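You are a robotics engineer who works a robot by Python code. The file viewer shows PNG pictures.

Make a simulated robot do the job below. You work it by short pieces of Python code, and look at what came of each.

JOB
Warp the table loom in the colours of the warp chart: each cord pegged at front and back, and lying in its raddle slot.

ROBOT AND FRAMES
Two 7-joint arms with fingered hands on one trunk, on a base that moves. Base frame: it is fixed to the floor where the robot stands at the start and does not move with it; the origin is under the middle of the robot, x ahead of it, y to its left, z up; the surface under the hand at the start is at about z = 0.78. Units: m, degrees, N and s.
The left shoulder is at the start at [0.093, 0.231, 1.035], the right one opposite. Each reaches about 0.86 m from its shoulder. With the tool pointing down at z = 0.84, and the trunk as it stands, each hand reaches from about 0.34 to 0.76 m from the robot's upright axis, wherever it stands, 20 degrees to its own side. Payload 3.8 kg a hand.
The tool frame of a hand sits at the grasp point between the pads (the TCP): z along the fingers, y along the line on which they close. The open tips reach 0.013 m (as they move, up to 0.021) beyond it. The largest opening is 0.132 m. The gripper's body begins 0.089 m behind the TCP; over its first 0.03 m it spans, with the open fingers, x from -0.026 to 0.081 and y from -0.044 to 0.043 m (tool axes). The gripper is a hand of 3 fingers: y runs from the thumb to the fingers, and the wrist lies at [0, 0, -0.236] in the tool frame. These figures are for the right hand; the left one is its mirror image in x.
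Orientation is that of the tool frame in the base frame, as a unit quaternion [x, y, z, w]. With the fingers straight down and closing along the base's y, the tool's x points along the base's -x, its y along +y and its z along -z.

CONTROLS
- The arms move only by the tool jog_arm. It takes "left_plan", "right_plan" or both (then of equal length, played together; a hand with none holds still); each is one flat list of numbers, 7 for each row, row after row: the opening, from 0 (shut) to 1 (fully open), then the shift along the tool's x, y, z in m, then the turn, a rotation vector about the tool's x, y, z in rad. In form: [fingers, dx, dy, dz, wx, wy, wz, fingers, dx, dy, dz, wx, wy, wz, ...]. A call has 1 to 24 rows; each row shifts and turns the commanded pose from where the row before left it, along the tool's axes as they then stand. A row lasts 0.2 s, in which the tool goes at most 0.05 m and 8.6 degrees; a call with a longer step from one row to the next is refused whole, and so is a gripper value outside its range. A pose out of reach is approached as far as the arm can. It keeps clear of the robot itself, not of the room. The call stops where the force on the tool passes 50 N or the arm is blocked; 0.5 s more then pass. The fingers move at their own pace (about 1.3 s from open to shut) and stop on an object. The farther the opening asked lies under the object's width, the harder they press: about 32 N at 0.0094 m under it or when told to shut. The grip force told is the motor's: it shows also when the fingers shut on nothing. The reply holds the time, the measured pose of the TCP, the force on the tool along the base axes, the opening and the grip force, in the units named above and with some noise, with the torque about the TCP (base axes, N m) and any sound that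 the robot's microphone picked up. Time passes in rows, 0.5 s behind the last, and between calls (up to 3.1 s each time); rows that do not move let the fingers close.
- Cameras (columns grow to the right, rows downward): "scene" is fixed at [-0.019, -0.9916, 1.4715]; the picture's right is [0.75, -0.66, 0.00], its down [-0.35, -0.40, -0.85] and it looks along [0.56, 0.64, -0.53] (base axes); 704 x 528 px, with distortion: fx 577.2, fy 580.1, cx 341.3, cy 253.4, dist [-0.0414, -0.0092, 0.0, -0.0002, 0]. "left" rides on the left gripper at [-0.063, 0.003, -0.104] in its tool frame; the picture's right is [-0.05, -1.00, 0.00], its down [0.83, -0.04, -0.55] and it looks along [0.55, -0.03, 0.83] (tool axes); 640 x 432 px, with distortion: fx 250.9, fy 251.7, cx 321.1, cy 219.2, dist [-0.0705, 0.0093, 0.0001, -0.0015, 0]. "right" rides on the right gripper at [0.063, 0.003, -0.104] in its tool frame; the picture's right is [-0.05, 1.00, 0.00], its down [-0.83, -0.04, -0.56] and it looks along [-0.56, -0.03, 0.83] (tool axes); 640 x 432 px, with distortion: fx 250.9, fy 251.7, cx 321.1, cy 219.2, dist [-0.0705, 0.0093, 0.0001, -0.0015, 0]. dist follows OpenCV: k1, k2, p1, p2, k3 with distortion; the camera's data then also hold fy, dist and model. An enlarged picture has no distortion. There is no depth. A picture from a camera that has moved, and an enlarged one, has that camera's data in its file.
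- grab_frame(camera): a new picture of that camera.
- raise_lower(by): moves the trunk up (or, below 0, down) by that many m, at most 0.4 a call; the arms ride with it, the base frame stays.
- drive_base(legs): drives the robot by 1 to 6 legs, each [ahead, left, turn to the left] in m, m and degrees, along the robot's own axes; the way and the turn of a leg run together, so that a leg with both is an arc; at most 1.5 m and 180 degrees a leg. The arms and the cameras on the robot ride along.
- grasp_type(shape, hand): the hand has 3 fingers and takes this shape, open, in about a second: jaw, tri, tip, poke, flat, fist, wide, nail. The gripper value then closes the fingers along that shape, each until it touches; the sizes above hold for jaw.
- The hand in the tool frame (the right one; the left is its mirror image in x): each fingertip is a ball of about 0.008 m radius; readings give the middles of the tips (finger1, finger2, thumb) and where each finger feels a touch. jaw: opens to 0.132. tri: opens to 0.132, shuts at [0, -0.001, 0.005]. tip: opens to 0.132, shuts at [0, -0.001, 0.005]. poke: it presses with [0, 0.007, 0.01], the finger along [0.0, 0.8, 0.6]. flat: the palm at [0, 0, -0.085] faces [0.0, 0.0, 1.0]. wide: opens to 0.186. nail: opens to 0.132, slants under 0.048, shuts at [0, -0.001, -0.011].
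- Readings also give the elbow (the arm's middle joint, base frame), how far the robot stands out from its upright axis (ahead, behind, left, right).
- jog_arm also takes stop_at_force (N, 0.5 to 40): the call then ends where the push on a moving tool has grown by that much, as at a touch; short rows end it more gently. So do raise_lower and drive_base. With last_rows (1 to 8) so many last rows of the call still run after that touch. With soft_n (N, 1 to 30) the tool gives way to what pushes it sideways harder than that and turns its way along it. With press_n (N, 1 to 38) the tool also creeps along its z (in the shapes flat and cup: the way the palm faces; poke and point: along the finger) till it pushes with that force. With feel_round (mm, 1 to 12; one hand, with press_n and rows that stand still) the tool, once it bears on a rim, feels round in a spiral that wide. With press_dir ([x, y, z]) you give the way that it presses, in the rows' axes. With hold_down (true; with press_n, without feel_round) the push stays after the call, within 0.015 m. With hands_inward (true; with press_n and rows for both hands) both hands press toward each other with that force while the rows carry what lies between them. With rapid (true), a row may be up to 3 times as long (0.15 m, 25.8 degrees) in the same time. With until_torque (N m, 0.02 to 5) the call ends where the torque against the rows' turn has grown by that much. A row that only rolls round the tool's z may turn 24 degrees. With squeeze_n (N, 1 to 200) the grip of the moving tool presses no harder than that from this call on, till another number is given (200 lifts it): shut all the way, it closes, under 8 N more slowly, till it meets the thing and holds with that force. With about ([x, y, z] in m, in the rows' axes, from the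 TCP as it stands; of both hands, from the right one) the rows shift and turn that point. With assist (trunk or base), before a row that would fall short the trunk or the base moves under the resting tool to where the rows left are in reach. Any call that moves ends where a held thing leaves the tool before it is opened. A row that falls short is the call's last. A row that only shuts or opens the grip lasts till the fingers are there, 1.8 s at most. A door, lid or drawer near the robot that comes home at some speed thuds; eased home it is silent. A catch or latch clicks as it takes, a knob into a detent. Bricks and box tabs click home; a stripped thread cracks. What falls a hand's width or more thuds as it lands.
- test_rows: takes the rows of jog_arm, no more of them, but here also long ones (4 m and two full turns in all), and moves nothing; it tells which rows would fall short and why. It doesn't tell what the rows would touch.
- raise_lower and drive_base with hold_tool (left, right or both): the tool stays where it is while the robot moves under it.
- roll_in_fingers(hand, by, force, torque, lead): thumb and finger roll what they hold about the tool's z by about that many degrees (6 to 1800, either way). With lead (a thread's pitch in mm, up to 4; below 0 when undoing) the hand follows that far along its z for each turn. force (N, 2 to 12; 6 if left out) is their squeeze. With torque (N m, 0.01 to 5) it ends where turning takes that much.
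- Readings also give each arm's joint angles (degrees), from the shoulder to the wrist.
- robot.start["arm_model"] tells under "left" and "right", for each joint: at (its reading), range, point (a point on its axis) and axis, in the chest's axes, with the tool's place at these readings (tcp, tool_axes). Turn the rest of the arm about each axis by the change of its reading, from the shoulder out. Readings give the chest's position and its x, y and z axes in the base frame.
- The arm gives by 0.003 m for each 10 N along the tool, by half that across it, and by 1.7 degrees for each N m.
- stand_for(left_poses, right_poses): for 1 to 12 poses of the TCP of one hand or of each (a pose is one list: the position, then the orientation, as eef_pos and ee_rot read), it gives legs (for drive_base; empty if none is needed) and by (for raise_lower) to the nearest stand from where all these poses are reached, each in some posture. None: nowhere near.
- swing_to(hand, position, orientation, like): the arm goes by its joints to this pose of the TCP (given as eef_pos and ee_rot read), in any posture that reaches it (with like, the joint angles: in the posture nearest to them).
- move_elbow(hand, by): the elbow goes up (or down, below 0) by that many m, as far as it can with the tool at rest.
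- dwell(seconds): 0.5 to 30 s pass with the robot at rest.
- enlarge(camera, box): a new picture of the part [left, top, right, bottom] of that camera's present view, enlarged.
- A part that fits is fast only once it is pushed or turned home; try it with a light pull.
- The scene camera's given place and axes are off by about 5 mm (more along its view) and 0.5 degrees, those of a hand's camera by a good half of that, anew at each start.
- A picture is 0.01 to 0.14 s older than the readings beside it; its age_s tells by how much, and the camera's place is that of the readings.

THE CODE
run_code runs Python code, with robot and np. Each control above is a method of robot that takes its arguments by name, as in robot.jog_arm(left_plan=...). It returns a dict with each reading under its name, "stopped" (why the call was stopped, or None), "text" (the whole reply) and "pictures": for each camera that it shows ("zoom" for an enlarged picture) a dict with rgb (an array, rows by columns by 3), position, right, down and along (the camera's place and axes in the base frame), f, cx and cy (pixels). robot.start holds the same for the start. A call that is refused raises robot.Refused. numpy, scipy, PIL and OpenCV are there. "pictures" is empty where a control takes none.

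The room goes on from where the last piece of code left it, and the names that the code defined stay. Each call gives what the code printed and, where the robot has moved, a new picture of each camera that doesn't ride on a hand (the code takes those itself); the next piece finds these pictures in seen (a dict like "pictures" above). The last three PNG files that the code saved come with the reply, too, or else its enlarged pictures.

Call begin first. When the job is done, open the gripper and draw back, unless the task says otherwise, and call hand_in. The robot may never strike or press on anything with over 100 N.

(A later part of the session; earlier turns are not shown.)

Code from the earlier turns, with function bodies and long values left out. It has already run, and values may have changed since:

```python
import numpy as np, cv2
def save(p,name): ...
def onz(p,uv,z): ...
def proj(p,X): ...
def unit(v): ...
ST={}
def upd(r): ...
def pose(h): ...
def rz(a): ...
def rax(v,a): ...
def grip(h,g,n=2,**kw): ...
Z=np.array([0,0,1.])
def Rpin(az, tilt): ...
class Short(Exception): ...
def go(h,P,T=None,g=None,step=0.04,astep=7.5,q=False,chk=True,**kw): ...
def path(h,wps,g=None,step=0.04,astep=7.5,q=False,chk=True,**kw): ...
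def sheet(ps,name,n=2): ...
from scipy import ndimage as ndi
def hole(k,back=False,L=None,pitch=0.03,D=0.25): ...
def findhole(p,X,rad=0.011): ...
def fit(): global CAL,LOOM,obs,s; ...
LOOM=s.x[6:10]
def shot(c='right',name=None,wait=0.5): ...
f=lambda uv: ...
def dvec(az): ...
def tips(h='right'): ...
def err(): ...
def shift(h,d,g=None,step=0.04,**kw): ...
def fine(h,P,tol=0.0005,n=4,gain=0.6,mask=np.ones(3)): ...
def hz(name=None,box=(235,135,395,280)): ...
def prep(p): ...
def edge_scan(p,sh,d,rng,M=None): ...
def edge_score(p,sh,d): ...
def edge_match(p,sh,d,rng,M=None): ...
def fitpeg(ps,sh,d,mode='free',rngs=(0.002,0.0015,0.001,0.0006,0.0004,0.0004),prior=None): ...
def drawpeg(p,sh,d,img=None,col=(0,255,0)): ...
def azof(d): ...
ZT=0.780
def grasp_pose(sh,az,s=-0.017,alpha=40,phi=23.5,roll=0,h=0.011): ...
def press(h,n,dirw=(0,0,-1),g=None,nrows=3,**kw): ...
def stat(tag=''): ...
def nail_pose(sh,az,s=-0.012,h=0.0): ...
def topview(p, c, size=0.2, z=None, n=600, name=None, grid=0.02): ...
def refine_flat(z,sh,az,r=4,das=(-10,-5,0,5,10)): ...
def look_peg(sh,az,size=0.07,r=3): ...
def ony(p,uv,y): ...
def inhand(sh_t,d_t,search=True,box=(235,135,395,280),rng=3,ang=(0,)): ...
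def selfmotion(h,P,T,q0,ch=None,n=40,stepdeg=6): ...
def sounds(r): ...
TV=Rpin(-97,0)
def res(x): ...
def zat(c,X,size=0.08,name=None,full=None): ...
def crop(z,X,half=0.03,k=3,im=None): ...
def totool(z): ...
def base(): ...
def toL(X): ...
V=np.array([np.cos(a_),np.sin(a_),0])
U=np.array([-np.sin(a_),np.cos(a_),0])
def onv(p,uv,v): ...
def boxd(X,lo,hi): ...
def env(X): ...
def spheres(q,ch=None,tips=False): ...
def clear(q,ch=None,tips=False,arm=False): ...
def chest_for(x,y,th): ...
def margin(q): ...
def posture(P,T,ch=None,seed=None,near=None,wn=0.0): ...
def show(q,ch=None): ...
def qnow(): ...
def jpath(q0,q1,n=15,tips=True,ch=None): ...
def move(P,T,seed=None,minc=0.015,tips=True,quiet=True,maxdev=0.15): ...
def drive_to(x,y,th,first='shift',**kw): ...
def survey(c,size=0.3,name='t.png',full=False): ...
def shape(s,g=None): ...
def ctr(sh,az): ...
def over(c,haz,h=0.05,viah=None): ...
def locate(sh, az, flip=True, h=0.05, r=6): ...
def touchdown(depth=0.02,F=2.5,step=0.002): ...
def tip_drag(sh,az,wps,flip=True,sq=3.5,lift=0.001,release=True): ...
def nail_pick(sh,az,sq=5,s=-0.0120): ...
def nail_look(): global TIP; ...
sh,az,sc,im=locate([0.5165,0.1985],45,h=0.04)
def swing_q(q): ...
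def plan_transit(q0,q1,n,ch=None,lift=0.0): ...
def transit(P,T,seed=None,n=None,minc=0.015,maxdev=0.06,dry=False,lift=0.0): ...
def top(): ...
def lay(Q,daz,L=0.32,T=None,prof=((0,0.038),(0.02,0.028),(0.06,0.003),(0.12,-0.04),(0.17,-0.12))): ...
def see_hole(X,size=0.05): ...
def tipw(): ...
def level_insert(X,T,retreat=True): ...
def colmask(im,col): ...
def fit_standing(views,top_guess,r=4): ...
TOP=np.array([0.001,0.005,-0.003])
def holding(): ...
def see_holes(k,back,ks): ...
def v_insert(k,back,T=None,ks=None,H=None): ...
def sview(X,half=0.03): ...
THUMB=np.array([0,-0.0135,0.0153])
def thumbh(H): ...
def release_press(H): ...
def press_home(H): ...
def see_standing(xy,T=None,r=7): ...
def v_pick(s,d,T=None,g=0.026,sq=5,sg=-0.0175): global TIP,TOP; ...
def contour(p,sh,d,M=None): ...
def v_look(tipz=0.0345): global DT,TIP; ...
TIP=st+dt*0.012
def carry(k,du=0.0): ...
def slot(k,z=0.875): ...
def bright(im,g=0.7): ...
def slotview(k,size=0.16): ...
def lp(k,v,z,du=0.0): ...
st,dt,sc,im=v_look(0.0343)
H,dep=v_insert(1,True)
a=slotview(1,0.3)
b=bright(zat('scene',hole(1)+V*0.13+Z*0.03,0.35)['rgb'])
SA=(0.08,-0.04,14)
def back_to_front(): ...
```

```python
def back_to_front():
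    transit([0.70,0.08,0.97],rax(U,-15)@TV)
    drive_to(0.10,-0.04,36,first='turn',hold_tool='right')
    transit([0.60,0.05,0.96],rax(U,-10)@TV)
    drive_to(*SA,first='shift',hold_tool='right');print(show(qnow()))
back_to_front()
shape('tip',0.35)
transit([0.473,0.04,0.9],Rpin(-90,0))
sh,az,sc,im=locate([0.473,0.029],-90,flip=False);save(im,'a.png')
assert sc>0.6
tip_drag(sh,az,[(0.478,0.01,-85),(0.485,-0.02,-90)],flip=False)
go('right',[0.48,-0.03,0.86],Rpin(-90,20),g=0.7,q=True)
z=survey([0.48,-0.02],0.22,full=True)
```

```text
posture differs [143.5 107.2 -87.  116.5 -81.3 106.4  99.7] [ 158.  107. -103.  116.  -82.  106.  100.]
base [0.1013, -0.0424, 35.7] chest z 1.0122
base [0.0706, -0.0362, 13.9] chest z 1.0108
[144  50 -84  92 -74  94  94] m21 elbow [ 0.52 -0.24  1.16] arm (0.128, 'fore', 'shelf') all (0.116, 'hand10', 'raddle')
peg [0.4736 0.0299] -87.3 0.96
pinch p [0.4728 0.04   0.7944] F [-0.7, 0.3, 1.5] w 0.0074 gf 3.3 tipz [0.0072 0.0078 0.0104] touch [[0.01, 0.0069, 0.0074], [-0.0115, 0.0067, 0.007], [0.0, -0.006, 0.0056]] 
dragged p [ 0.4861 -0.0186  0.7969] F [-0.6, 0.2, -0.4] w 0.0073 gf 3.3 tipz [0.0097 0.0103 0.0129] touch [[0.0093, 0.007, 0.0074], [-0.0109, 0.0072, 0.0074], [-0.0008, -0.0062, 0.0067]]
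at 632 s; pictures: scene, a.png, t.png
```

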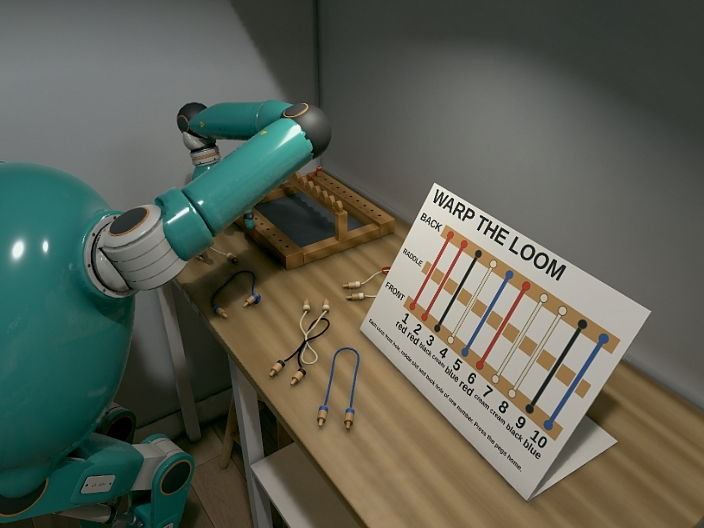

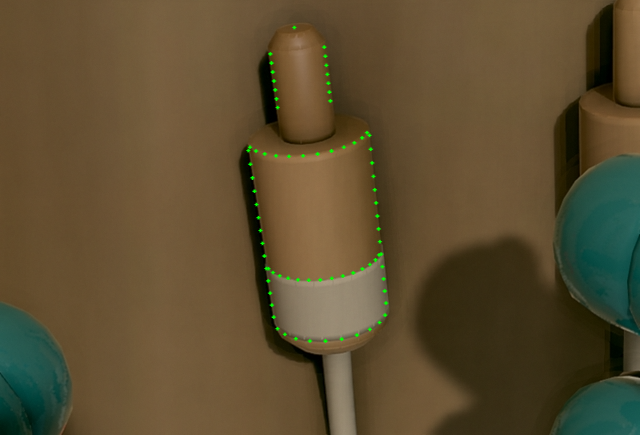

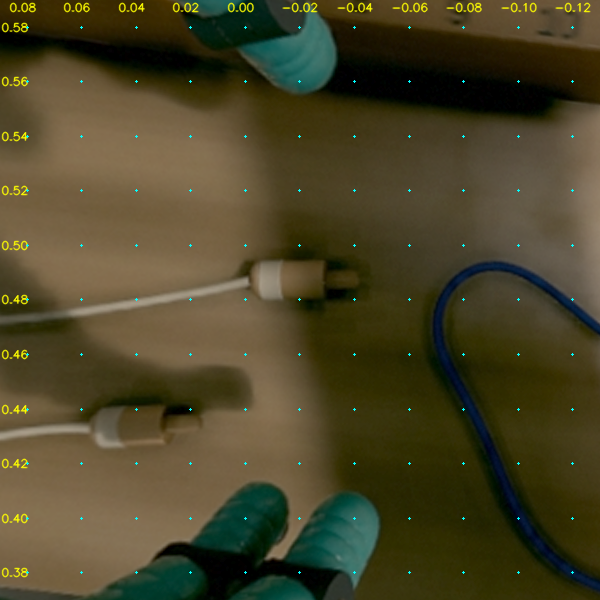

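```python
lib13=r'''
def nail_pick(sh,az,flip=True,sq=5,s=-0.0118):
    global TOP
    shape('nail',0.16);c=np.array([sh[0],sh[1],ZT])+dvec(az)*s;T=Rpin(az+180*flip,0)
    go('right',c+Z*0.014,T,q=True,step=0.02);e=fine('right',c+Z*0.012,tol=0.0007,mask=np.array([1,1,0]))
    touchdown(0.022);p=pose('right')[0]
    if p[2]>ZT+0.002:
        stat('early touch');shift('right',[0,0,0.02]);raise Short('nails stopped high')
    press('right',3,nrows=3)
    if (tips()[:,2]-ZT).max()>0.0112: stat('high tips')
    press('right',3,g=0.0,squeeze_n=sq);tz=(tips()[:,2]-ZT).round(4)
    shift('right',[0,0,0.03],step=0.008);upd(robot.dwell(seconds=1));print('nail',e,tz,'w',ST['right_width'],ST['right_grip_force'],ST['stopped'])
    TOP=np.array([0.0145 if flip else -0.0145,-0.001,-0.0095])
    if ST['right_width']<0.008: raise Short('no peg in the nail grip')
    return hz()['rgb'][::2,::2]
TDN=Rpin(35,50);TDV=rax(dvec(120),-48)@TV
def hang(Bxy,T=None):
    # raise the held peg over the other one until that hangs free
    T=(TDN if ST['right_shape']=='nail' else TDV) if T is None else T
    p,R=pose('right');B=np.array([Bxy[0],Bxy[1],0.]);pp=p*[1,1,0]
    if p[2]<0.92: go('right',pp+(B-pp)*0.25+Z*0.93,R,step=0.02,q=True);holding()
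    transit(pp+(B-pp)*0.6+Z*1.0,T);holding()
    go('right',B+Z*1.09-T@TOP,T,step=0.015,q=True);holding()
    go('right',B+Z*1.175-T@TOP,T,step=0.008,q=True);holding()
def stand(Q,daz,L=0.313):
    T=pose('right')[1];Q=np.array([Q[0],Q[1],0.]);d=dvec(daz);z0=ZT+0.038+L
    go('right',Q+Z*(z0+0.03)-T@TOP,T,step=0.008,q=True);holding();upd(robot.dwell(seconds=5))
    path('right',[(Q+Z*(z0-0.004)-T@TOP,T)],step=0.003,q=True)
    path('right',[(Q+d*s+Z*(z0-h)-T@TOP,T) for s,h in ((0.02,0.014),(0.06,0.038),(0.12,0.08),(0.16,0.15))],step=0.008,q=True);holding()
def put_down(xy,haz=35):
    T=Rpin(haz,0);transit([xy[0],xy[1],0.87],T);holding()
    go('right',[xy[0],xy[1],0.79],T,step=0.01,q=True);touchdown(0.016,2.0)
    grip('right',0.2);shift('right',[0,0,0.05],step=0.015)
def see_standing(xy,T=None,r=0.024):
    T=TV if T is None else T;X=np.array([xy[0],xy[1],ZT+0.025])
    P=X+Z*0.075-T[:,0]*0.012
    if np.linalg.norm(pose('right')[0]-P)>0.05: transit(P,T)
    else: go('right',P,T,q=True,step=0.02)
    shape('tip',0.6)
    A=shot();z=zat('right',X,0.13,None,A);z['above']=True
    g=np.arange(-r,r+1e-6,0.001)
    c=sorted(((edge_score(z,np.array([xy[0]+dx,xy[1]+dy,ZT+0.012]),-Z),xy[0]+dx,xy[1]+dy) for dx in g for dy in g),reverse=True)[0]
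    X=np.array([c[1],c[2],ZT+0.025]);wide=drawpeg(z,np.array([c[1],c[2],ZT+0.012]),-Z)
    go('right',X+Z*0.05-T[:,0]*0.012,T,g=0.4,q=True,step=0.02)
    A=shot();z=zat('right',X,0.08,None,A);z['above']=True
    s,d,sc=fit_standing([z],X,3);print('standing',s,d,sc)
    return s,d,sc,np.vstack([wide[::2,::2],drawpeg(z,s,d)[::2,::2]])
'''
open('lib13.py','w').write(lib13);exec(lib13)
shape('nail',0.3)
sh,az,sc,im=locate([0.487,-0.029],-90,flip=False,h=0.04);assert sc>0.6
im2=nail_pick(sh,az,flip=False)
hang([0.45,0.04]);print(show(qnow()))
stand([0.505,-0.03],95)
put_down([0.48,0.15])
s,d,sc,im3=see_standing([0.505,-0.03])
sheet([np.vstack([im[::2,::2],im2]),im3,zat('scene',[0.5,0.05,0.8],0.35)['rgb']],'a.png',3)
```

```text
peg [ 0.4875 -0.0298] -89.9 0.95
nail [ 0.  -0.5  1.3] [0.0066 0.0071 0.0088] w 0.0107 4.9 None
Traceback (most recent call last):
  File "code96", line 54, in <module>
    hang([0.45,0.04]);print(show(qnow()))
    ~~~~^^^^^^^^^^^^^
Short: no posture for [0.4647 0.0163 1.    ]
at 649 s; pictures: scene, 910_zoom.png, 919_zoom.png
```

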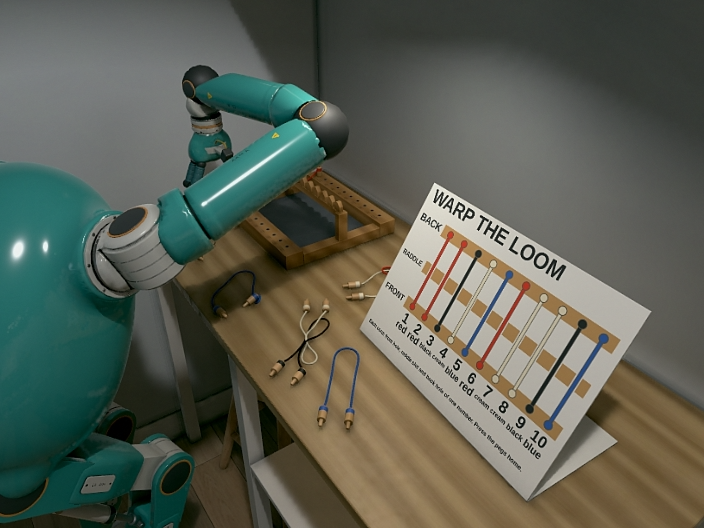

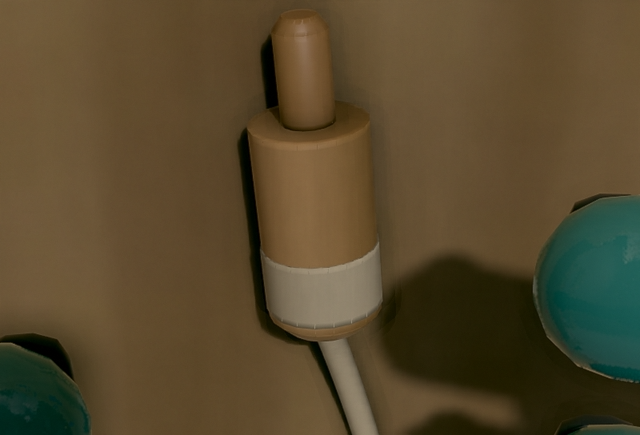

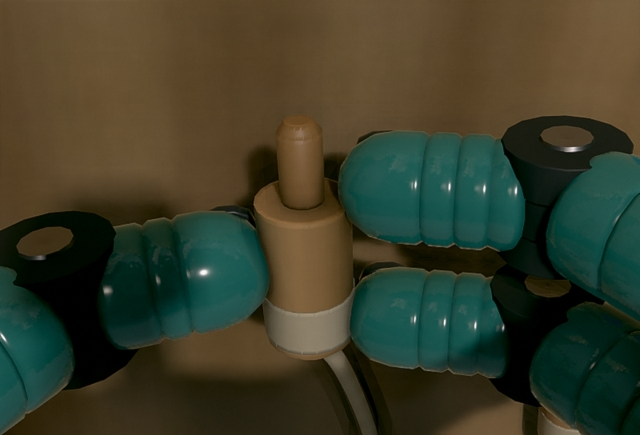

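```python
pts=[[0.45,0.04,1.0],[0.45,0.04,1.175],[0.505,-0.03,1.16],[0.49,0.13,0.98],[0.48,0.15,1.175],[0.53,0.05,1.16]]
for st_ in (tuple(ST['robot x, y, heading']),(0.04,-0.04,8)):
    ch=chest_for(*st_)
    for az_ in (40,70,100):
        for tl in (35,50):
            T=rax(dvec(az_+90),-tl)@TV;qs=[posture(P,T,ch) for P in pts]
            print(st_,az_,tl,[None if q is None else (round(margin(q)),clear(q,ch)[0]) for q in qs])
```

```text
(0.0706, -0.0362, 13.9) 40 35 [(7, 0.133), (11, 0.08), (15, 0.088), (23, 0.132), (13, 0.089), (15, 0.074)]
(0.0706, -0.0362, 13.9) 40 50 [None, (14, 0.086), (17, 0.119), (11, 0.145), (16, 0.092), (22, 0.102)]
(0.0706, -0.0362, 13.9) 70 35 [(8, 0.128), (20, 0.078), (23, 0.047), (23, 0.135), (20, 0.07), (20, 0.031)]
(0.0706, -0.0362, 13.9) 70 50 [None, (22, 0.104), (23, 0.068), (11, 0.143), (29, 0.091), (27, 0.053)]
(0.0706, -0.0362, 13.9) 100 35 [(17, 0.136), (20, 0.039), (19, -0.022), (33, 0.146), (20, 0.021), (10, -0.037)]
(0.0706, -0.0362, 13.9) 100 50 [(11, 0.16), (28, 0.033), (32, 0.0), (25, 0.146), (31, 0.017), (33, -0.002)]
(0.04, -0.04, 8) 40 35 [(15, 0.122), (14, 0.113), (18, 0.105), (30, 0.141), (15, 0.123), (19, 0.09)]
(0.04, -0.04, 8) 40 50 [(2, 0.149), (19, 0.12), (23, 0.13), (20, 0.145), (20, 0.126), (24, 0.121)]
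(0.04, -0.04, 8) 70 35 [(17, 0.137), (20, 0.098), (23, 0.047), (34, 0.152), (22, 0.088), (23, 0.031)]
(0.04, -0.04, 8) 70 50 [(6, 0.164), (26, 0.119), (31, 0.068), (22, 0.16), (28, 0.104), (30, 0.053)]
(0.04, -0.04, 8) 100 35 [(27, 0.139), (20, 0.039), (24, -0.022), (34, 0.146), (19, 0.021), (12, -0.037)]
(0.04, -0.04, 8) 100 50 [(22, 0.169), (27, 0.033), (29, 0.0), (36, 0.165), (33, 0.017), (25, -0.002)]
at 649 s; pictures: none, as the robot has not moved
```

```python
SA=(0.04,-0.04,8);TDN=TDV=rax(dvec(148),-40)@TV
drive_to(*SA,hold_tool='right');holding()
hang([0.45,0.04]);print(show(qnow()))
stand([0.505,-0.03],95)
put_down([0.48,0.15],-97)
s,d,sc,im3=see_standing([0.505,-0.03])
sheet([im3,zat('scene',[0.5,0.05,0.8],0.35)['rgb']],'a.png',2)
```

```text
base [0.0447, -0.0461, 8.2] chest z 1.0113
[154  63 -60 110 -70  82 108] m16 elbow [ 0.42 -0.36  1.21] arm (0.121, 'fore', 'shelf') all (0.121, 'fore', 'shelf')
standing [ 0.5046 -0.0274  0.792 ] [ 0.0015  0.0066 -1.    ] 0.96
at 690 s; pictures: scene, a.png
```

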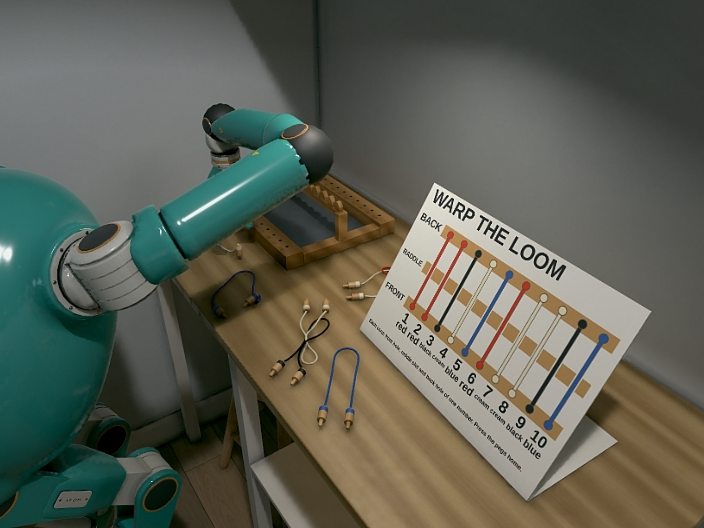

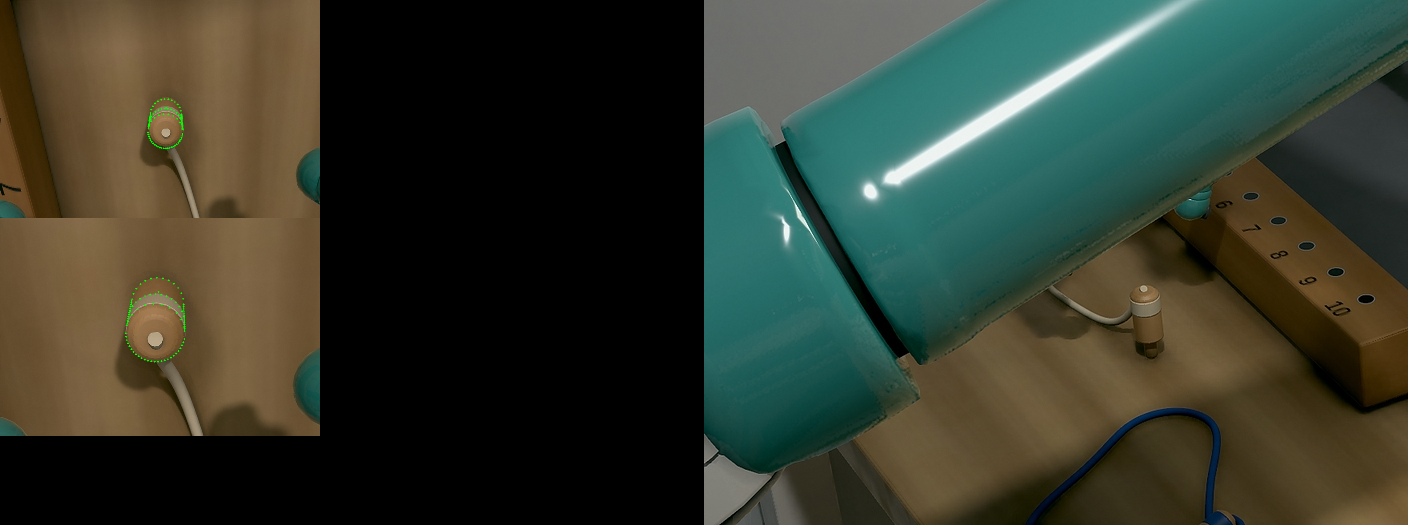

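```python
lib14=r'''
def half(im): return (im['rgb'] if isinstance(im,dict) else im)[::2,::2]
def v_pick(s,d,T=None,g=0.026,sq=5,sg=-0.0175):
    global TIP,TOP,REF
    T=TV if T is None else T
    shape('tip',0.2);c=s+d*sg;Pt=c-T@np.array([0.0,0.0028,0.0047])
    go('right',Pt+Z*0.024,T,q=True,step=0.02);fine('right',Pt+Z*0.022,tol=0.0008)
    go('right',Pt,None,step=0.005,q=True,chk=False);e=fine('right',Pt,tol=0.0006,n=3)
    grip('right',0.085,n=1,squeeze_n=sq);grip('right',g,squeeze_n=sq)
    p,R=pose('right');t0=R.T@(s+d*0.012-p);TOP=np.array([0,0.004,-0.003])
    shift('right',[0,0,0.02],step=0.005);upd(robot.dwell(seconds=1.0))
    print('V',e,'t0',t0,'w',ST['right_width'],'gf',ST['right_grip_force']);holding()
    st,dt,sc,im=v_look(t0[2]);TIP=st+dt*0.012;REF=(st,dt,hz(box=(262,150,372,260))['rgb'])
    p,R=pose('right');c=sview(p+R@TIP+Z*0.012)
    im=np.vstack([half(im),cv2.resize(drawpeg(c,p+R@st,R@dt)[60:360],(320,240))])
    if sc<0.45 or np.linalg.norm(TIP-t0)>0.004: save(im,'a.png');raise Short('check the in-hand fit')
    return im
def v_recheck():
    # compare the peg's top in the hand picture with the reference taken at the pick
    im=hz(box=(262,150,372,260))['rgb'];ref=REF[2]
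    def f(x):
        x=cv2.GaussianBlur(x.astype(np.float32),(0,0),1.5)+6;return np.dstack([np.log(x[...,0]/x[...,1]),np.log(x[...,0]/x[...,2])]).astype(np.float32)
    a,b=f(ref),f(im);out=[]
    for x0,y0,x1,y1 in ((270,165,400,290),):
        r=cv2.matchTemplate(b[y0-25:y1+25,x0-25:x1+25],a[y0:y1,x0:x1],cv2.TM_CCOEFF_NORMED);_,mx,_,loc=cv2.minMaxLoc(r);out=(loc[0]-25,loc[1]-25,round(mx,2))
    print('top shift px',out,'w',ST['right_width']);return out,np.vstack([half(bright(ref)),half(bright(im))])
def look_hole(k,back):
    X=hole(k,back);A=shot();z=zat('right',X,0.045,None,A);uv=findhole(z,X,0.0085)
    if uv is None: return None
    e=onz(z,uv,LOOM[2]-0.0002)-X;print('hole off',(e*1000).round(1))
    return X+e if np.linalg.norm(e)<0.004 else None
FILLED={(1,False),(1,True)}
def insert(k,back):
    X=hole(k,back);ks=[j for j in (k+1,k+2) if j<=10 and (j,back) not in FILLED];H=None
    if not ks:
        go('right',X-TV@TIP+Z*0.045+U*0.004,TV,step=0.012,q=True);H=look_hole(k,back)
        if H is None: H=X
    o,im=v_recheck()
    if max(abs(o[0]),abs(o[1]))>7: save(im,'a.png');raise Short('peg has shifted')
    H,dep=v_insert(k,back,ks=ks,H=H)
    a=bright(hz(box=(235,100,395,280))['rgb']);b=bright(sview(X)['rgb'])
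    return H,dep,[im,np.vstack([half(a),cv2.resize(b[:300],(320,240))])]
'''
open('lib14.py','w').write(lib14);exec(lib14)
im=v_pick(s,d)
hang([0.48,0.14]);stand([0.47,0.17],-40)
transit(hole(4)-TV@TIP+Z*0.05,TV);holding()
H,dep,ims=insert(4,False)
sheet([im]+ims,'a.png',3)
```

```text
V [-0.5  0.  -0.5] t0 [-0.0002  0.0022  0.0336] w 0.012 gf 3.2
V fit d [-0.0684 -0.1114  0.9914] 0.77 tip [-0.0015  0.0002  0.0334] grip pt [0.0005 0.0035 0.0041]
top shift px (2, -3, 0.86) w 0.0093
hole offsets [[-1.2, -0.8, -0.2], [-1.3, -1.2, -0.2]]
align [ 0.9 -0.8  0.7] first touch depth 0.0075 xy [0.8 0. ] [0.1, -0.4, 0.2]
at 736 s; pictures: scene, a.png
```

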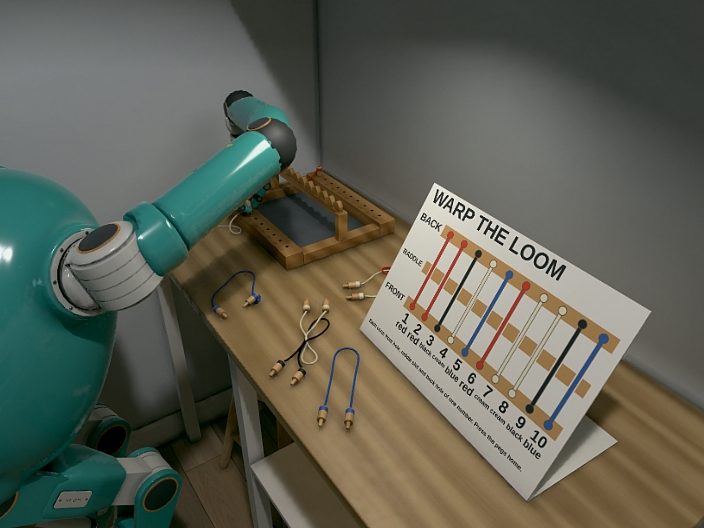

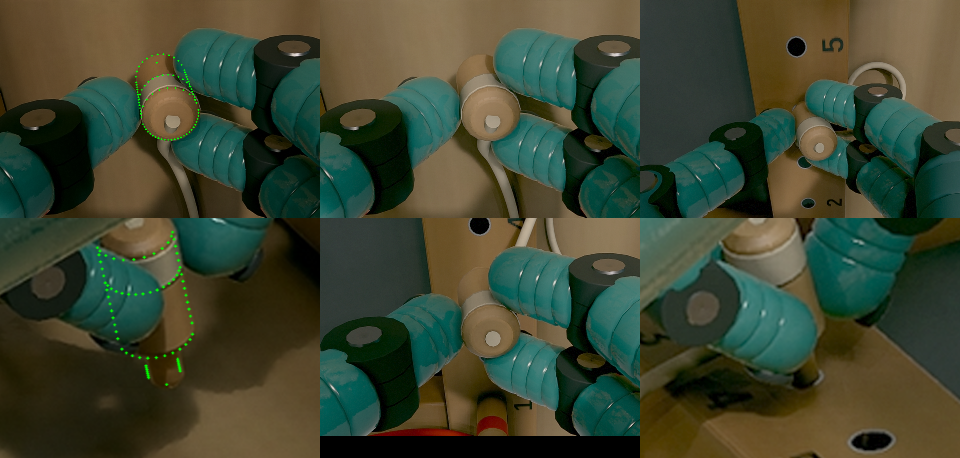

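```python
a=bright(hz(box=(262,140,382,260))['rgb']);b=bright(sview(hole(4)+Z*0.012)['rgb']);sheet([a,b],'a.png');stat()
print(ST['right_fingertips'])
```

```text
p [0.6002 0.0707 0.8448] F [0.1, -0.4, 0.2] w 0.0081 gf 4.8 tipz [0.061  0.0609 0.0618] touch [[0.0071, 0.0079, 0.0035], [-0.0072, 0.0068, 0.004], [-0.0002, -0.0019, 0.0037]] 
[[0.0124, 0.0116, 0.0038], [-0.0126, 0.0097, 0.004], [0.0, -0.0091, 0.003]]
at 736 s; pictures: a.png
```

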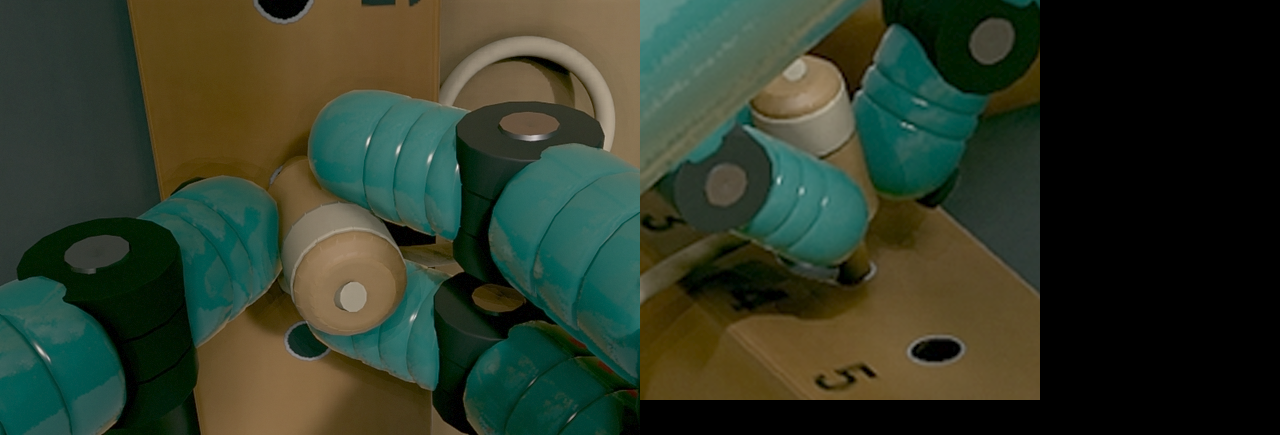

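```python
lib15=r'''
def vimg():
    z=hz(box=(262,140,382,265));z['above']=True;p,R=z['tool']
    ch,teal=prep(z);b=cv2.GaussianBlur(z['rgb'].astype(np.float32),(0,0),1.2)
    tl=((b[...,1]>b[...,0]*1.2+2)&(b[...,1]>b[...,2]*0.85)).astype(np.uint8)
    f1=np.array(ST['right_fingertips'][0]);m=np.zeros_like(tl)
    for t in np.linspace(0,1,6):
        X=p+R@(f1+t*np.array([0,0.018,-0.014]));uv=proj(z,X);cv2.circle(m,(int(uv[0]),int(uv[1])),int(0.0098/((X-z['position'])@z['along'])*z['f']),1,-1)
    z['_g']=(ch,cv2.dilate(m&cv2.morphologyEx(tl,cv2.MORPH_CLOSE,np.ones((9,9),np.uint8)),np.ones((9,9),np.uint8)))
    return z
def fit_in_hole(H):
    z=vimg();cand=[]
    for dep in (0.0,0.002,0.004,0.006):
        for a in np.arange(-0.36,0.37,0.03):
            for b in np.arange(-0.24,0.25,0.03):
                d=unit(V*a+U*b-Z);s=H-Z*dep-d*0.012;cand.append((edge_score(z,s,d),s,d))
    cand.sort(key=lambda c:-c[0]);res=[]
    def pr(s,d):
        x=s+d*(H[2]-s[2])/d[2];dep=H[2]-(s+d*0.012)[2]
        return np.array([(x-H)[0]*1000*0.7,(x-H)[1]*1000*0.7,(dep-0.003)*1000*0.5])
    for c in cand[:4]:
        s,d,sc=fitpeg([z],c[1],c[2],rngs=(0.0008,0.0006,0.0005,0.0004,0.0003),prior=pr);res.append((sc,s,d))
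    sc,s,d=max(res,key=lambda r:r[0])
    print('in hole: tip',((s+d*0.012-H)*1000).round(1),'lean v,u',np.degrees([d@V,d@U]).round(1),sc)
    return s,d,sc,drawpeg(z,s,d,bright(z['rgb']))
def upright(H,s,d):
    p,R=pose('right');g=p+R@np.array([0,0.003,0.0047]);x=s+d*(g[2]-s[2])/d[2];t=s+d*0.011
    e=(t-x)*[1,1,0];shift('right',e-Z*0.0005,step=0.0015);return e
'''
open('lib15.py','w').write(lib15);exec(lib15)
s,d,sc,im=fit_in_hole(H);ims=[im]
if sc>0.45:
    print(upright(H,s,d));s,d,sc,im=fit_in_hole(H);ims.append(im);stat()
ims.append(bright(sview(hole(4)+Z*0.012)['rgb']));sheet(ims,'a.png',3)
```

```text
in hole: tip [-0.6  1.1 -1.5] lean v,u [-19.9   9.2] 0.84
[-0.0077  0.0048 -0.    ]
in hole: tip [ 1.5  1.1 -1. ] lean v,u [ 5.5 11.1] 0.81
 p [0.5932 0.0751 0.8404] F [0.4, 0.1, 1.4] w 0.0045 gf 4.6 tipz [0.0565 0.0569 0.0585] touch [[0.0067, 0.008, 0.0036], [-0.0081, 0.0083, 0.0036], [-0.0002, -0.0013, 0.0048]]
at 738 s; pictures: scene, a.png
```

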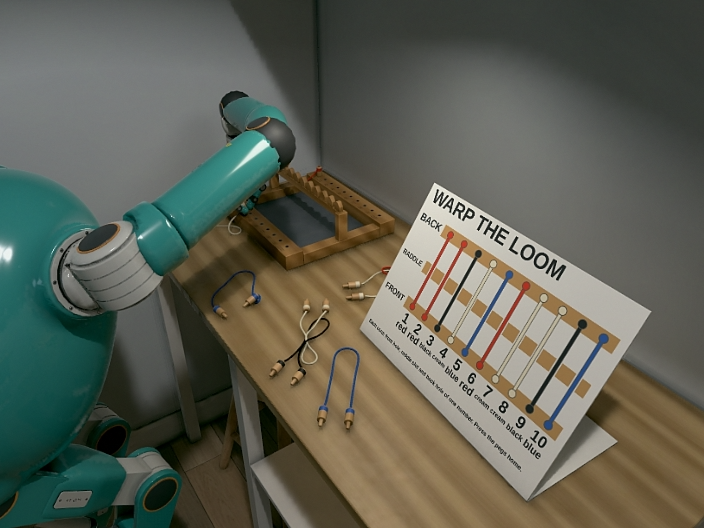

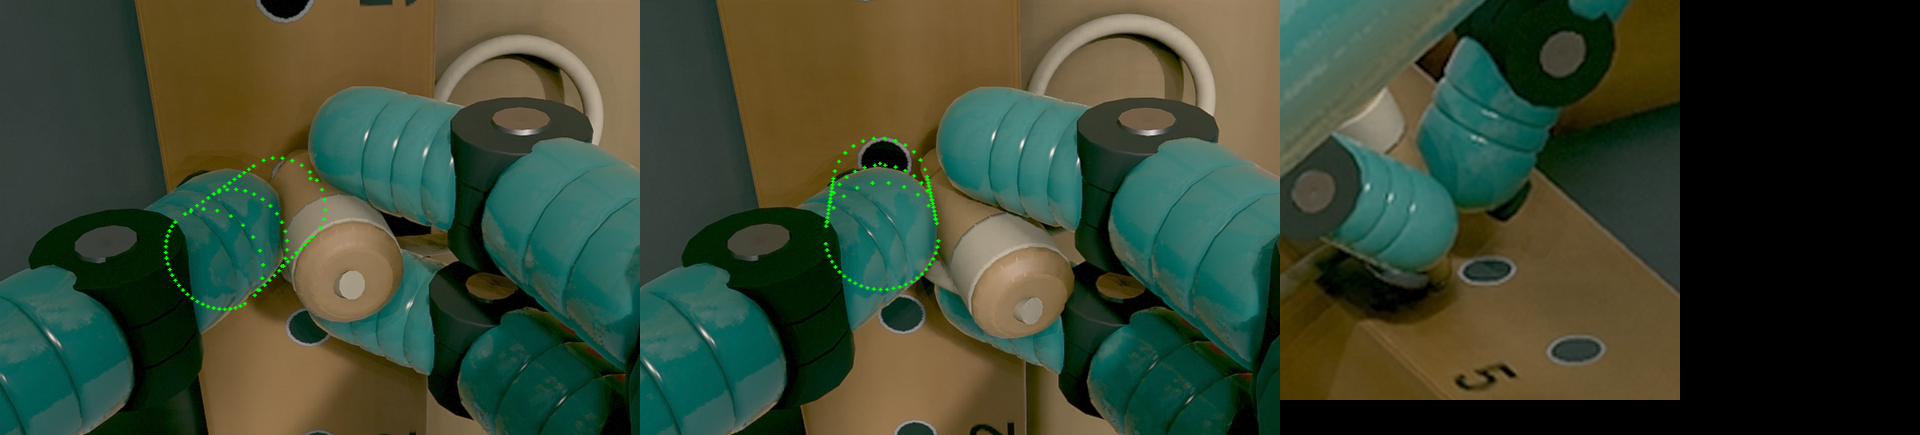

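```python
shift('right',[0,0,0.035],step=0.01)
go('right',[0.53,0.03,0.875],TV,step=0.015,q=True)
go('right',[0.50,-0.01,0.82],TV,step=0.015,q=True);stat()
touchdown(0.02,2.0);grip('right',0.3);stat();shift('right',[0,0,0.06],step=0.015)
go('right',[0.48,0.04,0.92],Rpin(-97,10),g=0.9,q=True)
z=survey([0.49,0.08],0.3,full=True)
```

```text
right t 740.3 p [0.5427 0.0415 0.8765] z [-0.003 -0.003 -1.   ] y [-0.992  0.124  0.003] F [1.1, 0.8, 0.3] w 0.003 gf 0.1 q [139.5, 41.9, -89.9, 89.4, -69.0, 84.0, 90.2] stop stopped in row 6 (right hand): the held thing left the tool; the commanded pose is now the measured one
 p [ 0.5005 -0.01    0.8186] F [0.2, -1.0, -0.9] w 0.0027 gf 0.1 tipz [0.0333 0.0334 0.0356] touch [[0.0066, 0.0097, 0.0058], [-0.0072, 0.0096, 0.0047], None] 
 p [ 0.5004 -0.0102  0.8003] F [0.0, -0.1, 0.4] w 0.0394 gf 0.1 tipz [0.0146 0.0153 0.0156] touch [[0.0044, 0.0069, 0.0055], [-0.0083, 0.0079, 0.0053], [-0.0004, -0.003, 0.0063]]
at 748 s; pictures: scene, t.png
```

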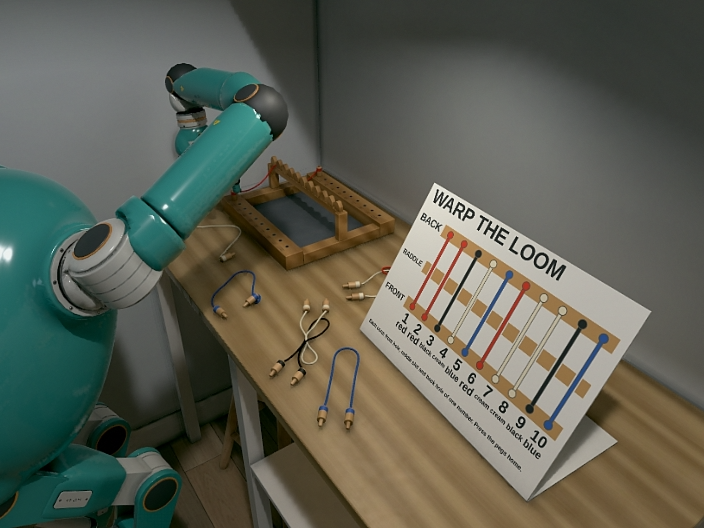

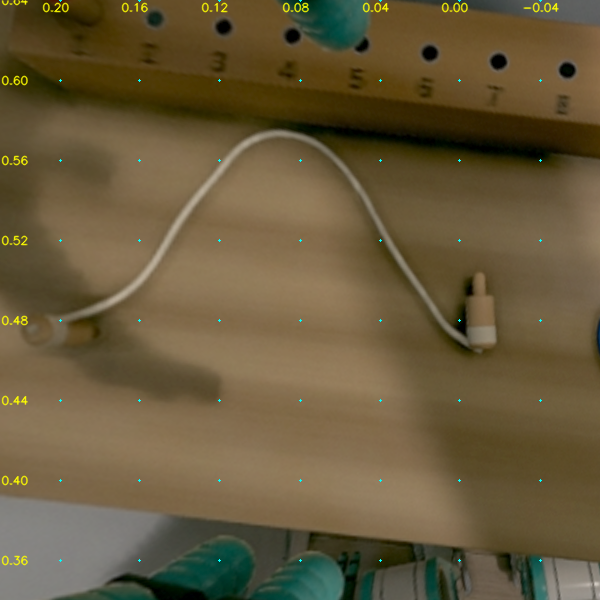

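```python
lib16=r'''
def tealmask(z):
    if '_t' not in z:
        b=cv2.GaussianBlur(z['rgb'].astype(np.float32),(0,0),1.2)
        z['_t']=((b[...,1]>b[...,0]*1.15+1)&(b[...,1]>b[...,2]*0.8))
    return z['_t']
def interior(z,s,d):
    # share of the peg's visible top and flank that is not finger-coloured
    w=z['position']-s;e2=unit(w-d*(w@d));e1=np.cross(d,e2);a=np.radians(np.arange(0,360,30))[:,None]
    X=np.vstack([s+d*-0.0245+0.0058*(e2*np.cos(a)+e1*np.sin(a)),[s+d*-0.026]])
    uv=np.round(proj(z,X)).astype(int);H,W=z['rgb'].shape[:2];uv=np.clip(uv,0,[W-1,H-1])
    occ=z['_g'][1][uv[:,1],uv[:,0]]>0;t=tealmask(z)[uv[:,1],uv[:,0]]
    return float((~t|(occ&(np.arange(13)<12))).mean())*(0 if t[-1] else 1)
def vscore(z,s,d):
    i=interior(z,s,d);return 0 if i<0.85 else edge_score(z,s,d)
def best_fit(z,cand,pr,n=5):
    cand=sorted([c for c in cand if c[0]>0],key=lambda c:-c[0]);res=[]
    for c in cand[:n]:
        s,d,sc=fitpeg([z],c[1],c[2],rngs=(0.0008,0.0006,0.0005,0.0004,0.0003),prior=pr)
        if interior(z,s,d)>0.9: res.append((sc,s,d))
    if not res: save(bright(z['rgb']),'a.png');raise Short('no fit')
    return max(res,key=lambda r:r[0])
def v_look(tipz=0.0345):
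    global DT
    z=vimg();p,R=z['tool'];cand=[]
    for dy in np.arange(-1,8.1,0.6):
        for dx in np.arange(-3,3.1,0.6):
            for ty in (-0.24,-0.16,-0.08,0,0.08,0.16):
                for tx in (-0.1,0,0.1):
                    d=unit([tx,ty,1]);s=p+R@(np.array([dx*1e-3,dy*1e-3,tipz-0.0355])+d*0.0235);cand.append((vscore(z,s,R@d),s,R@d))
    def pr(s,d):
        g=R.T@(s-d*0.0175-p);return np.array([(g[2]-(tipz-0.0295))*1000*4,g[0]*1000*0.3,(R.T@d)[0]*3])
    sc,s,d=best_fit(z,cand,pr);st,DT=R.T@(s-p),R.T@d
    print('V fit d',DT.round(3),sc,'tip',st+DT*0.012)
    return st,DT,sc,drawpeg(z,s,d,bright(z['rgb']))
def fit_in_hole(H):
    z=vimg();cand=[]
    for dep in (0.0,0.002,0.004,0.006):
        for a in np.arange(-0.42,0.43,0.025):
            for b in np.arange(-0.3,0.31,0.025):
                d=unit(V*a+U*b-Z);s=H-Z*dep-d*0.012;cand.append((vscore(z,s,d),s,d))
    def pr(s,d):
        x=s+d*(H[2]-s[2])/d[2];dep=H[2]-(s+d*0.012)[2]
        return np.array([(x-H)[0]*1000*0.7,(x-H)[1]*1000*0.7,(dep-0.003)*1000*0.5])
    sc,s,d=best_fit(z,cand,pr)
    print('in hole: tip',((s+d*0.012-H)*1000).round(1),'lean v,u',np.degrees([d@V,d@U]).round(1),sc)
    return s,d,sc,drawpeg(z,s,d,bright(z['rgb']))
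def cord_az(z,s):
    A=np.arange(0,360,4);im=cv2.GaussianBlur(z['rgb'],(0,0),1.5).astype(np.float32)+8;tot=0
    for r,h in ((0.014,0.806),(0.018,0.803),(0.023,0.80)):
        X=np.array([[s[0],s[1],h]])+r*np.array([dvec(a) for a in A]);uv=proj(z,X).astype(np.float32)
        c=np.log(cv2.remap(im,uv[None,:,0],uv[None,:,1],cv2.INTER_LINEAR,borderMode=cv2.BORDER_REPLICATE)[0])
        f=np.c_[c.mean(1),3*(c[:,0]-c[:,2]),3*(c[:,0]-c[:,1])];bg=ndi.median_filter(f,size=(21,1),mode='wrap')
        tot=tot+ndi.maximum_filter1d(np.linalg.norm(f-bg,axis=1),3,mode='wrap')
    return float(A[ndi.uniform_filter1d(tot,3,mode='wrap').argmax()])
def wrap(a): return (a+180)%360-180
def see_standing(xy,T=None,r=0.024):
    global CAZ
    T=TV if T is None else T;X=np.array([xy[0],xy[1],ZT+0.025])
    P=X+Z*0.075-T[:,0]*0.012
    if np.linalg.norm(pose('right')[0]-P)>0.05: transit(P,T)
    else: go('right',P,T,q=True,step=0.02)
    shape('tip',0.6)
    A=shot();z=zat('right',X,0.13,None,A);z['above']=True;prep(z)
    g=np.arange(-r,r+1e-6,0.001)
    c=sorted(((vscore(z,np.array([xy[0]+dx,xy[1]+dy,ZT+0.012]),-Z),xy[0]+dx,xy[1]+dy) for dx in g for dy in g),reverse=True)[0]
    X=np.array([c[1],c[2],ZT+0.025]);wide=drawpeg(z,np.array([c[1],c[2],ZT+0.012]),-Z)
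    go('right',X+Z*0.05+T[:,0]*-0.03,T,g=0.5,q=True,step=0.02)
    A=shot();z=zat('right',X,0.09,None,A);CAZ=cord_az(z,X);im=z['rgb'].copy()
    cv2.circle(im,tuple(int(v) for v in proj(z,np.array([X[0],X[1],0.803])+dvec(CAZ)*0.018)),6,(255,0,255),-1)
    go('right',X+Z*0.045+T[:,0]*-0.005,T,q=True,step=0.02)
    A=shot();z=zat('right',X,0.08,None,A);z['above']=True
    s,d,sc=fit_standing([z],X,3);print('standing',s,d.round(3),sc,'cord az',CAZ)
    return s,d,sc,np.vstack([half(im),half(drawpeg(z,s,d))])
def pick_T():
    c=[wrap(CAZ-153+97),wrap(CAZ-27+97)];e=min(c,key=abs);e=np.sign(e)*max(0,abs(e)-8)
    return Rpin(-97+e,0)
def upT(T0=None):
    T0=TV if T0 is None else T0;d=T0@DT;ax=np.cross(d,-Z)
    return T0 if np.linalg.norm(ax)<1e-4 else rax(ax,0.85*np.degrees(np.arcsin(np.linalg.norm(ax))))@T0
def insert(k,back):
    X=hole(k,back);ks=[j for j in (k+1,k+2) if j<=10 and (j,back) not in FILLED];H=None;T=upT()
    if not ks:
        go('right',X-T@TIP+Z*0.045+U*0.004,T,step=0.012,q=True);H=look_hole(k,back)
        if H is None: H=X
    o,im=v_recheck()
    if max(abs(o[0]),abs(o[1]))>6: save(im,'a.png');raise Short('peg has shifted')
    go('right',X-T@TIP+Z*0.02,T,step=0.012,q=True,stop_at_force=6);holding()
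    go('right',X-T@TIP+Z*0.006,T,step=0.005,q=True,stop_at_force=4);holding()
    if H is None: H=see_holes(k,back,ks)
    R=pose('right')[1];Pt=H+Z*0.003-R@TIP
    e=fine('right',Pt,tol=0.0005,n=6,mask=np.array([1,1,0.5]))
    for i in range(4):
        t=tipw()-H
        if t[2]<-0.0035: break
        r=shift('right',[-0.5*t[0],-0.5*t[1],-min(0.0025,t[2]+0.0045)],step=0.001,stop_at_force=2.5)
        if r['stopped'] and ST['right_contact_force'][2]>1.8: break
    dep=(H-tipw())[2];print('align',e,'tip',((tipw()-H)*1000).round(1),ST['right_contact_force'])
    o,im=v_recheck();b=bright(sview(X+Z*0.008)['rgb'])
    ok=max(abs(o[0]),abs(o[1]))<=9 and dep>0.003
    return H,ok,[im,np.vstack([half(bright(hz(box=(235,100,395,280))['rgb'])),cv2.resize(b[:300],(320,240))])]
'''
open('lib16.py','w').write(lib16);exec(lib16)
s,d,sc,im=see_standing([0.475,0.175]);assert sc>0.7
print(azof(pick_T()[:,0]))
im2=v_pick(s,d,pick_T(),sq=6);sheet([im,im2],'a.png')
```

```text
standing [0.4724 0.1881 0.7915] [ 0.002  0.01  -1.   ] 0.9 cord az 320.0
-75.0
V [ 0.1  0.5 -0. ] t0 [-0.      0.0034  0.0341] w 0.0063 gf 6.0
V fit d [ 0.052 -0.082  0.995] 0.62 tip [0.0021 0.0034 0.034 ]
at 764 s; pictures: scene, a.png
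```

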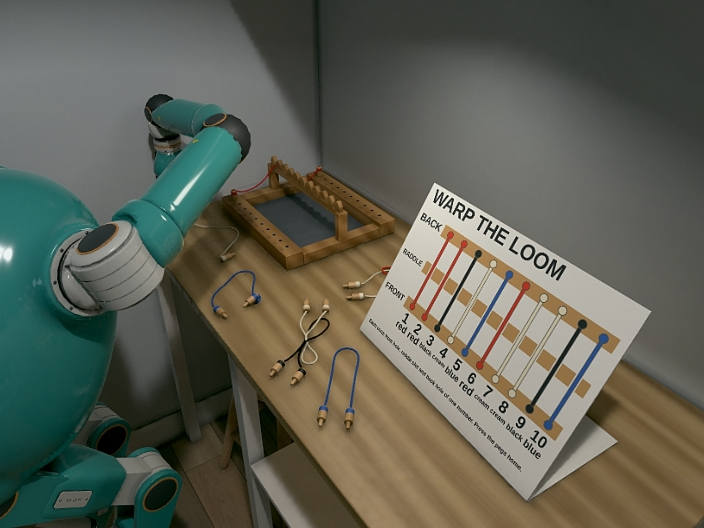

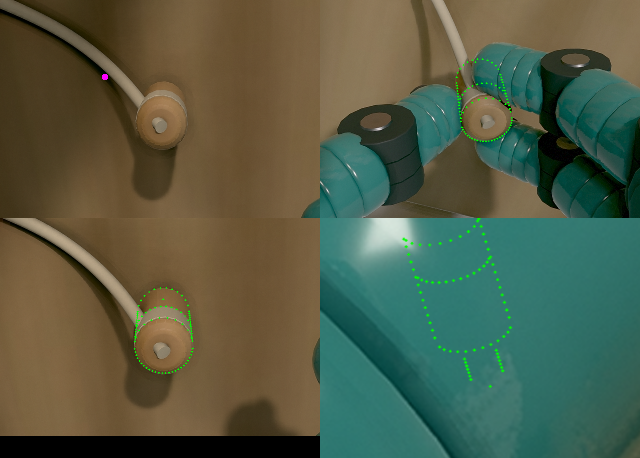

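```python
def refit(tipz=None):
    global TIP,REF
    st,dt,sc,im=v_look(TIP[2] if tipz is None else tipz);TIP=st+dt*0.012;REF=(st,dt,hz(box=(262,150,372,260))['rgb'])
    p,R=pose('right');c=sview(p+R@TIP+Z*0.012)
    return [im,drawpeg(c,p+R@st,R@dt,bright(c['rgb']))]
hang([0.48,0.0]);stand([0.495,-0.04],60)
transit(hole(4)-TV@TIP+Z*0.04-V*0.01,TV);holding()
sheet(refit(),'a.png')
```

```text
V fit d [-0.01  -0.08   0.997] 0.6 tip [0.0013 0.0022 0.0339]
at 791 s; pictures: scene, a.png
```

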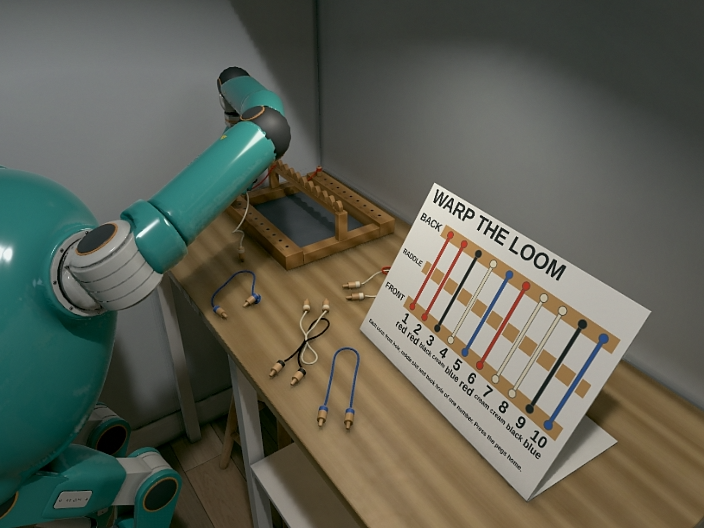

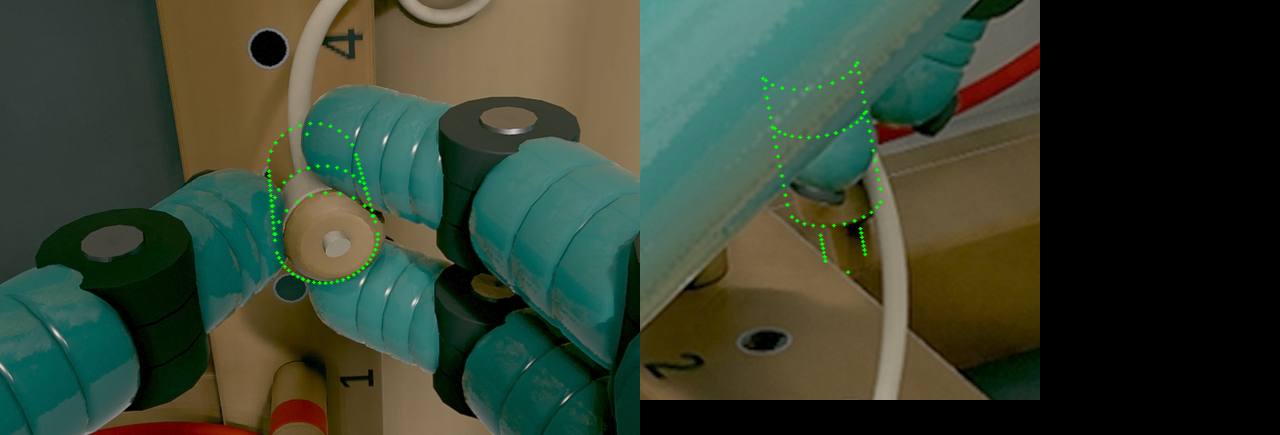

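```python
H,ok,ims=insert(4,False);print(ok)
sheet(ims,'a.png',2)
```

```text
top shift px (0, 0, 1.0) w 0.0063
hole offsets [[-0.6, -0.4, -0.2], [-0.6, -0.7, -0.2]]
align [-0.6  0.8  0.3] tip [ 0.3  0.  -4.3] [-0.1, 0.1, 2.3]
top shift px (1, 2, 0.92) w 0.0064
True
at 801 s; pictures: scene, a.png
```

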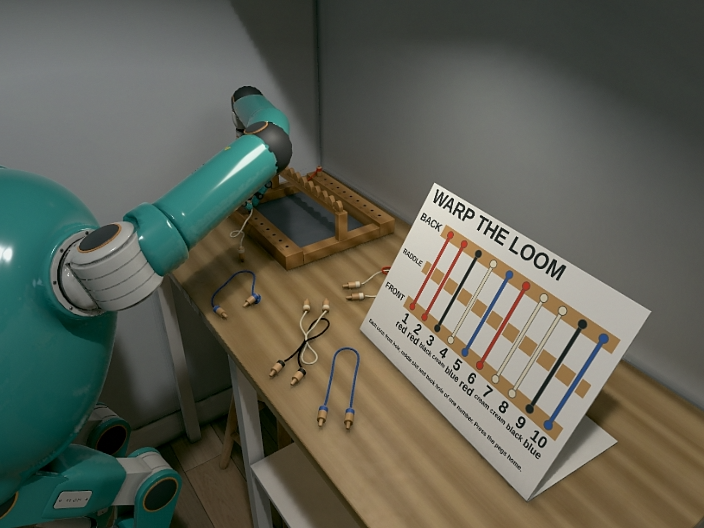

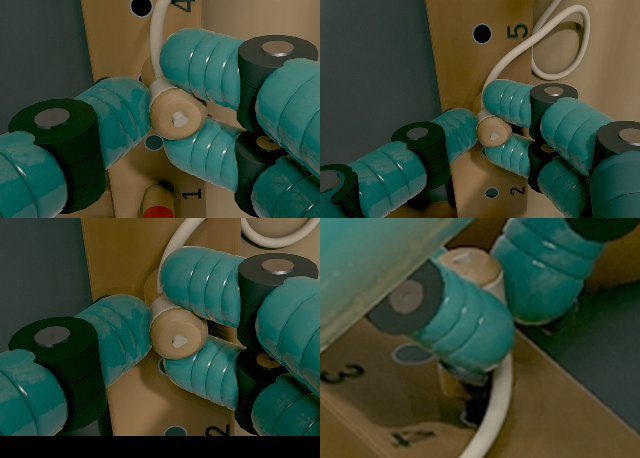

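```python
lib17=r'''
def release_press(H,k=None,back=None):
    grip('right',0.15);shift('right',[0,0,0.032],step=0.01)
    a=half(bright(hz(box=(235,60,395,240))['rgb']))
    go('right',H+Z*0.047-TV@THUMB,TV,q=True,step=0.01,chk=False);grip('right',0.06)
    ok=press_home(H)
    if ok and k: FILLED.add((k,back))
    return ok,np.vstack([a,cv2.resize(bright(sview(H+Z*0.012)['rgb'])[40:340],(320,240))])
'''
open('lib17.py','w').write(lib17);exec(lib17)
ok,im0=release_press(H,4,False);assert ok
shift('right',[0,0,0.03])
s,d,sc,im=see_standing([0.495,-0.04]);assert sc>0.7
print(azof(pick_T()[:,0]))
im2=v_pick(s,d,pick_T(),sq=5);sheet([im0,im,im2],'a.png',3)
```

```text
press: touch 0.0324 end 0.0266 ['heard: snap'] [-0.2  0.  -1.1]
standing [ 0.5022 -0.0394  0.792 ] [ 0.002  0.003 -1.   ] 0.97 cord az 68.0
-93.0
V [ 0.2 -0.  -1.5] t0 [0.     0.0029 0.0327] w 0.0077 gf 4.6
V fit d [-0.022 -0.183  0.983] 0.69 tip [ 0.     -0.0014  0.031 ]
Traceback (most recent call last):
  File "code106", line 16, in <module>
    im2=v_pick(s,d,pick_T(),sq=5);sheet([im0,im,im2],'a.png',3)
Short: check the in-hand fit
at 830 s; pictures: scene, a.png
```

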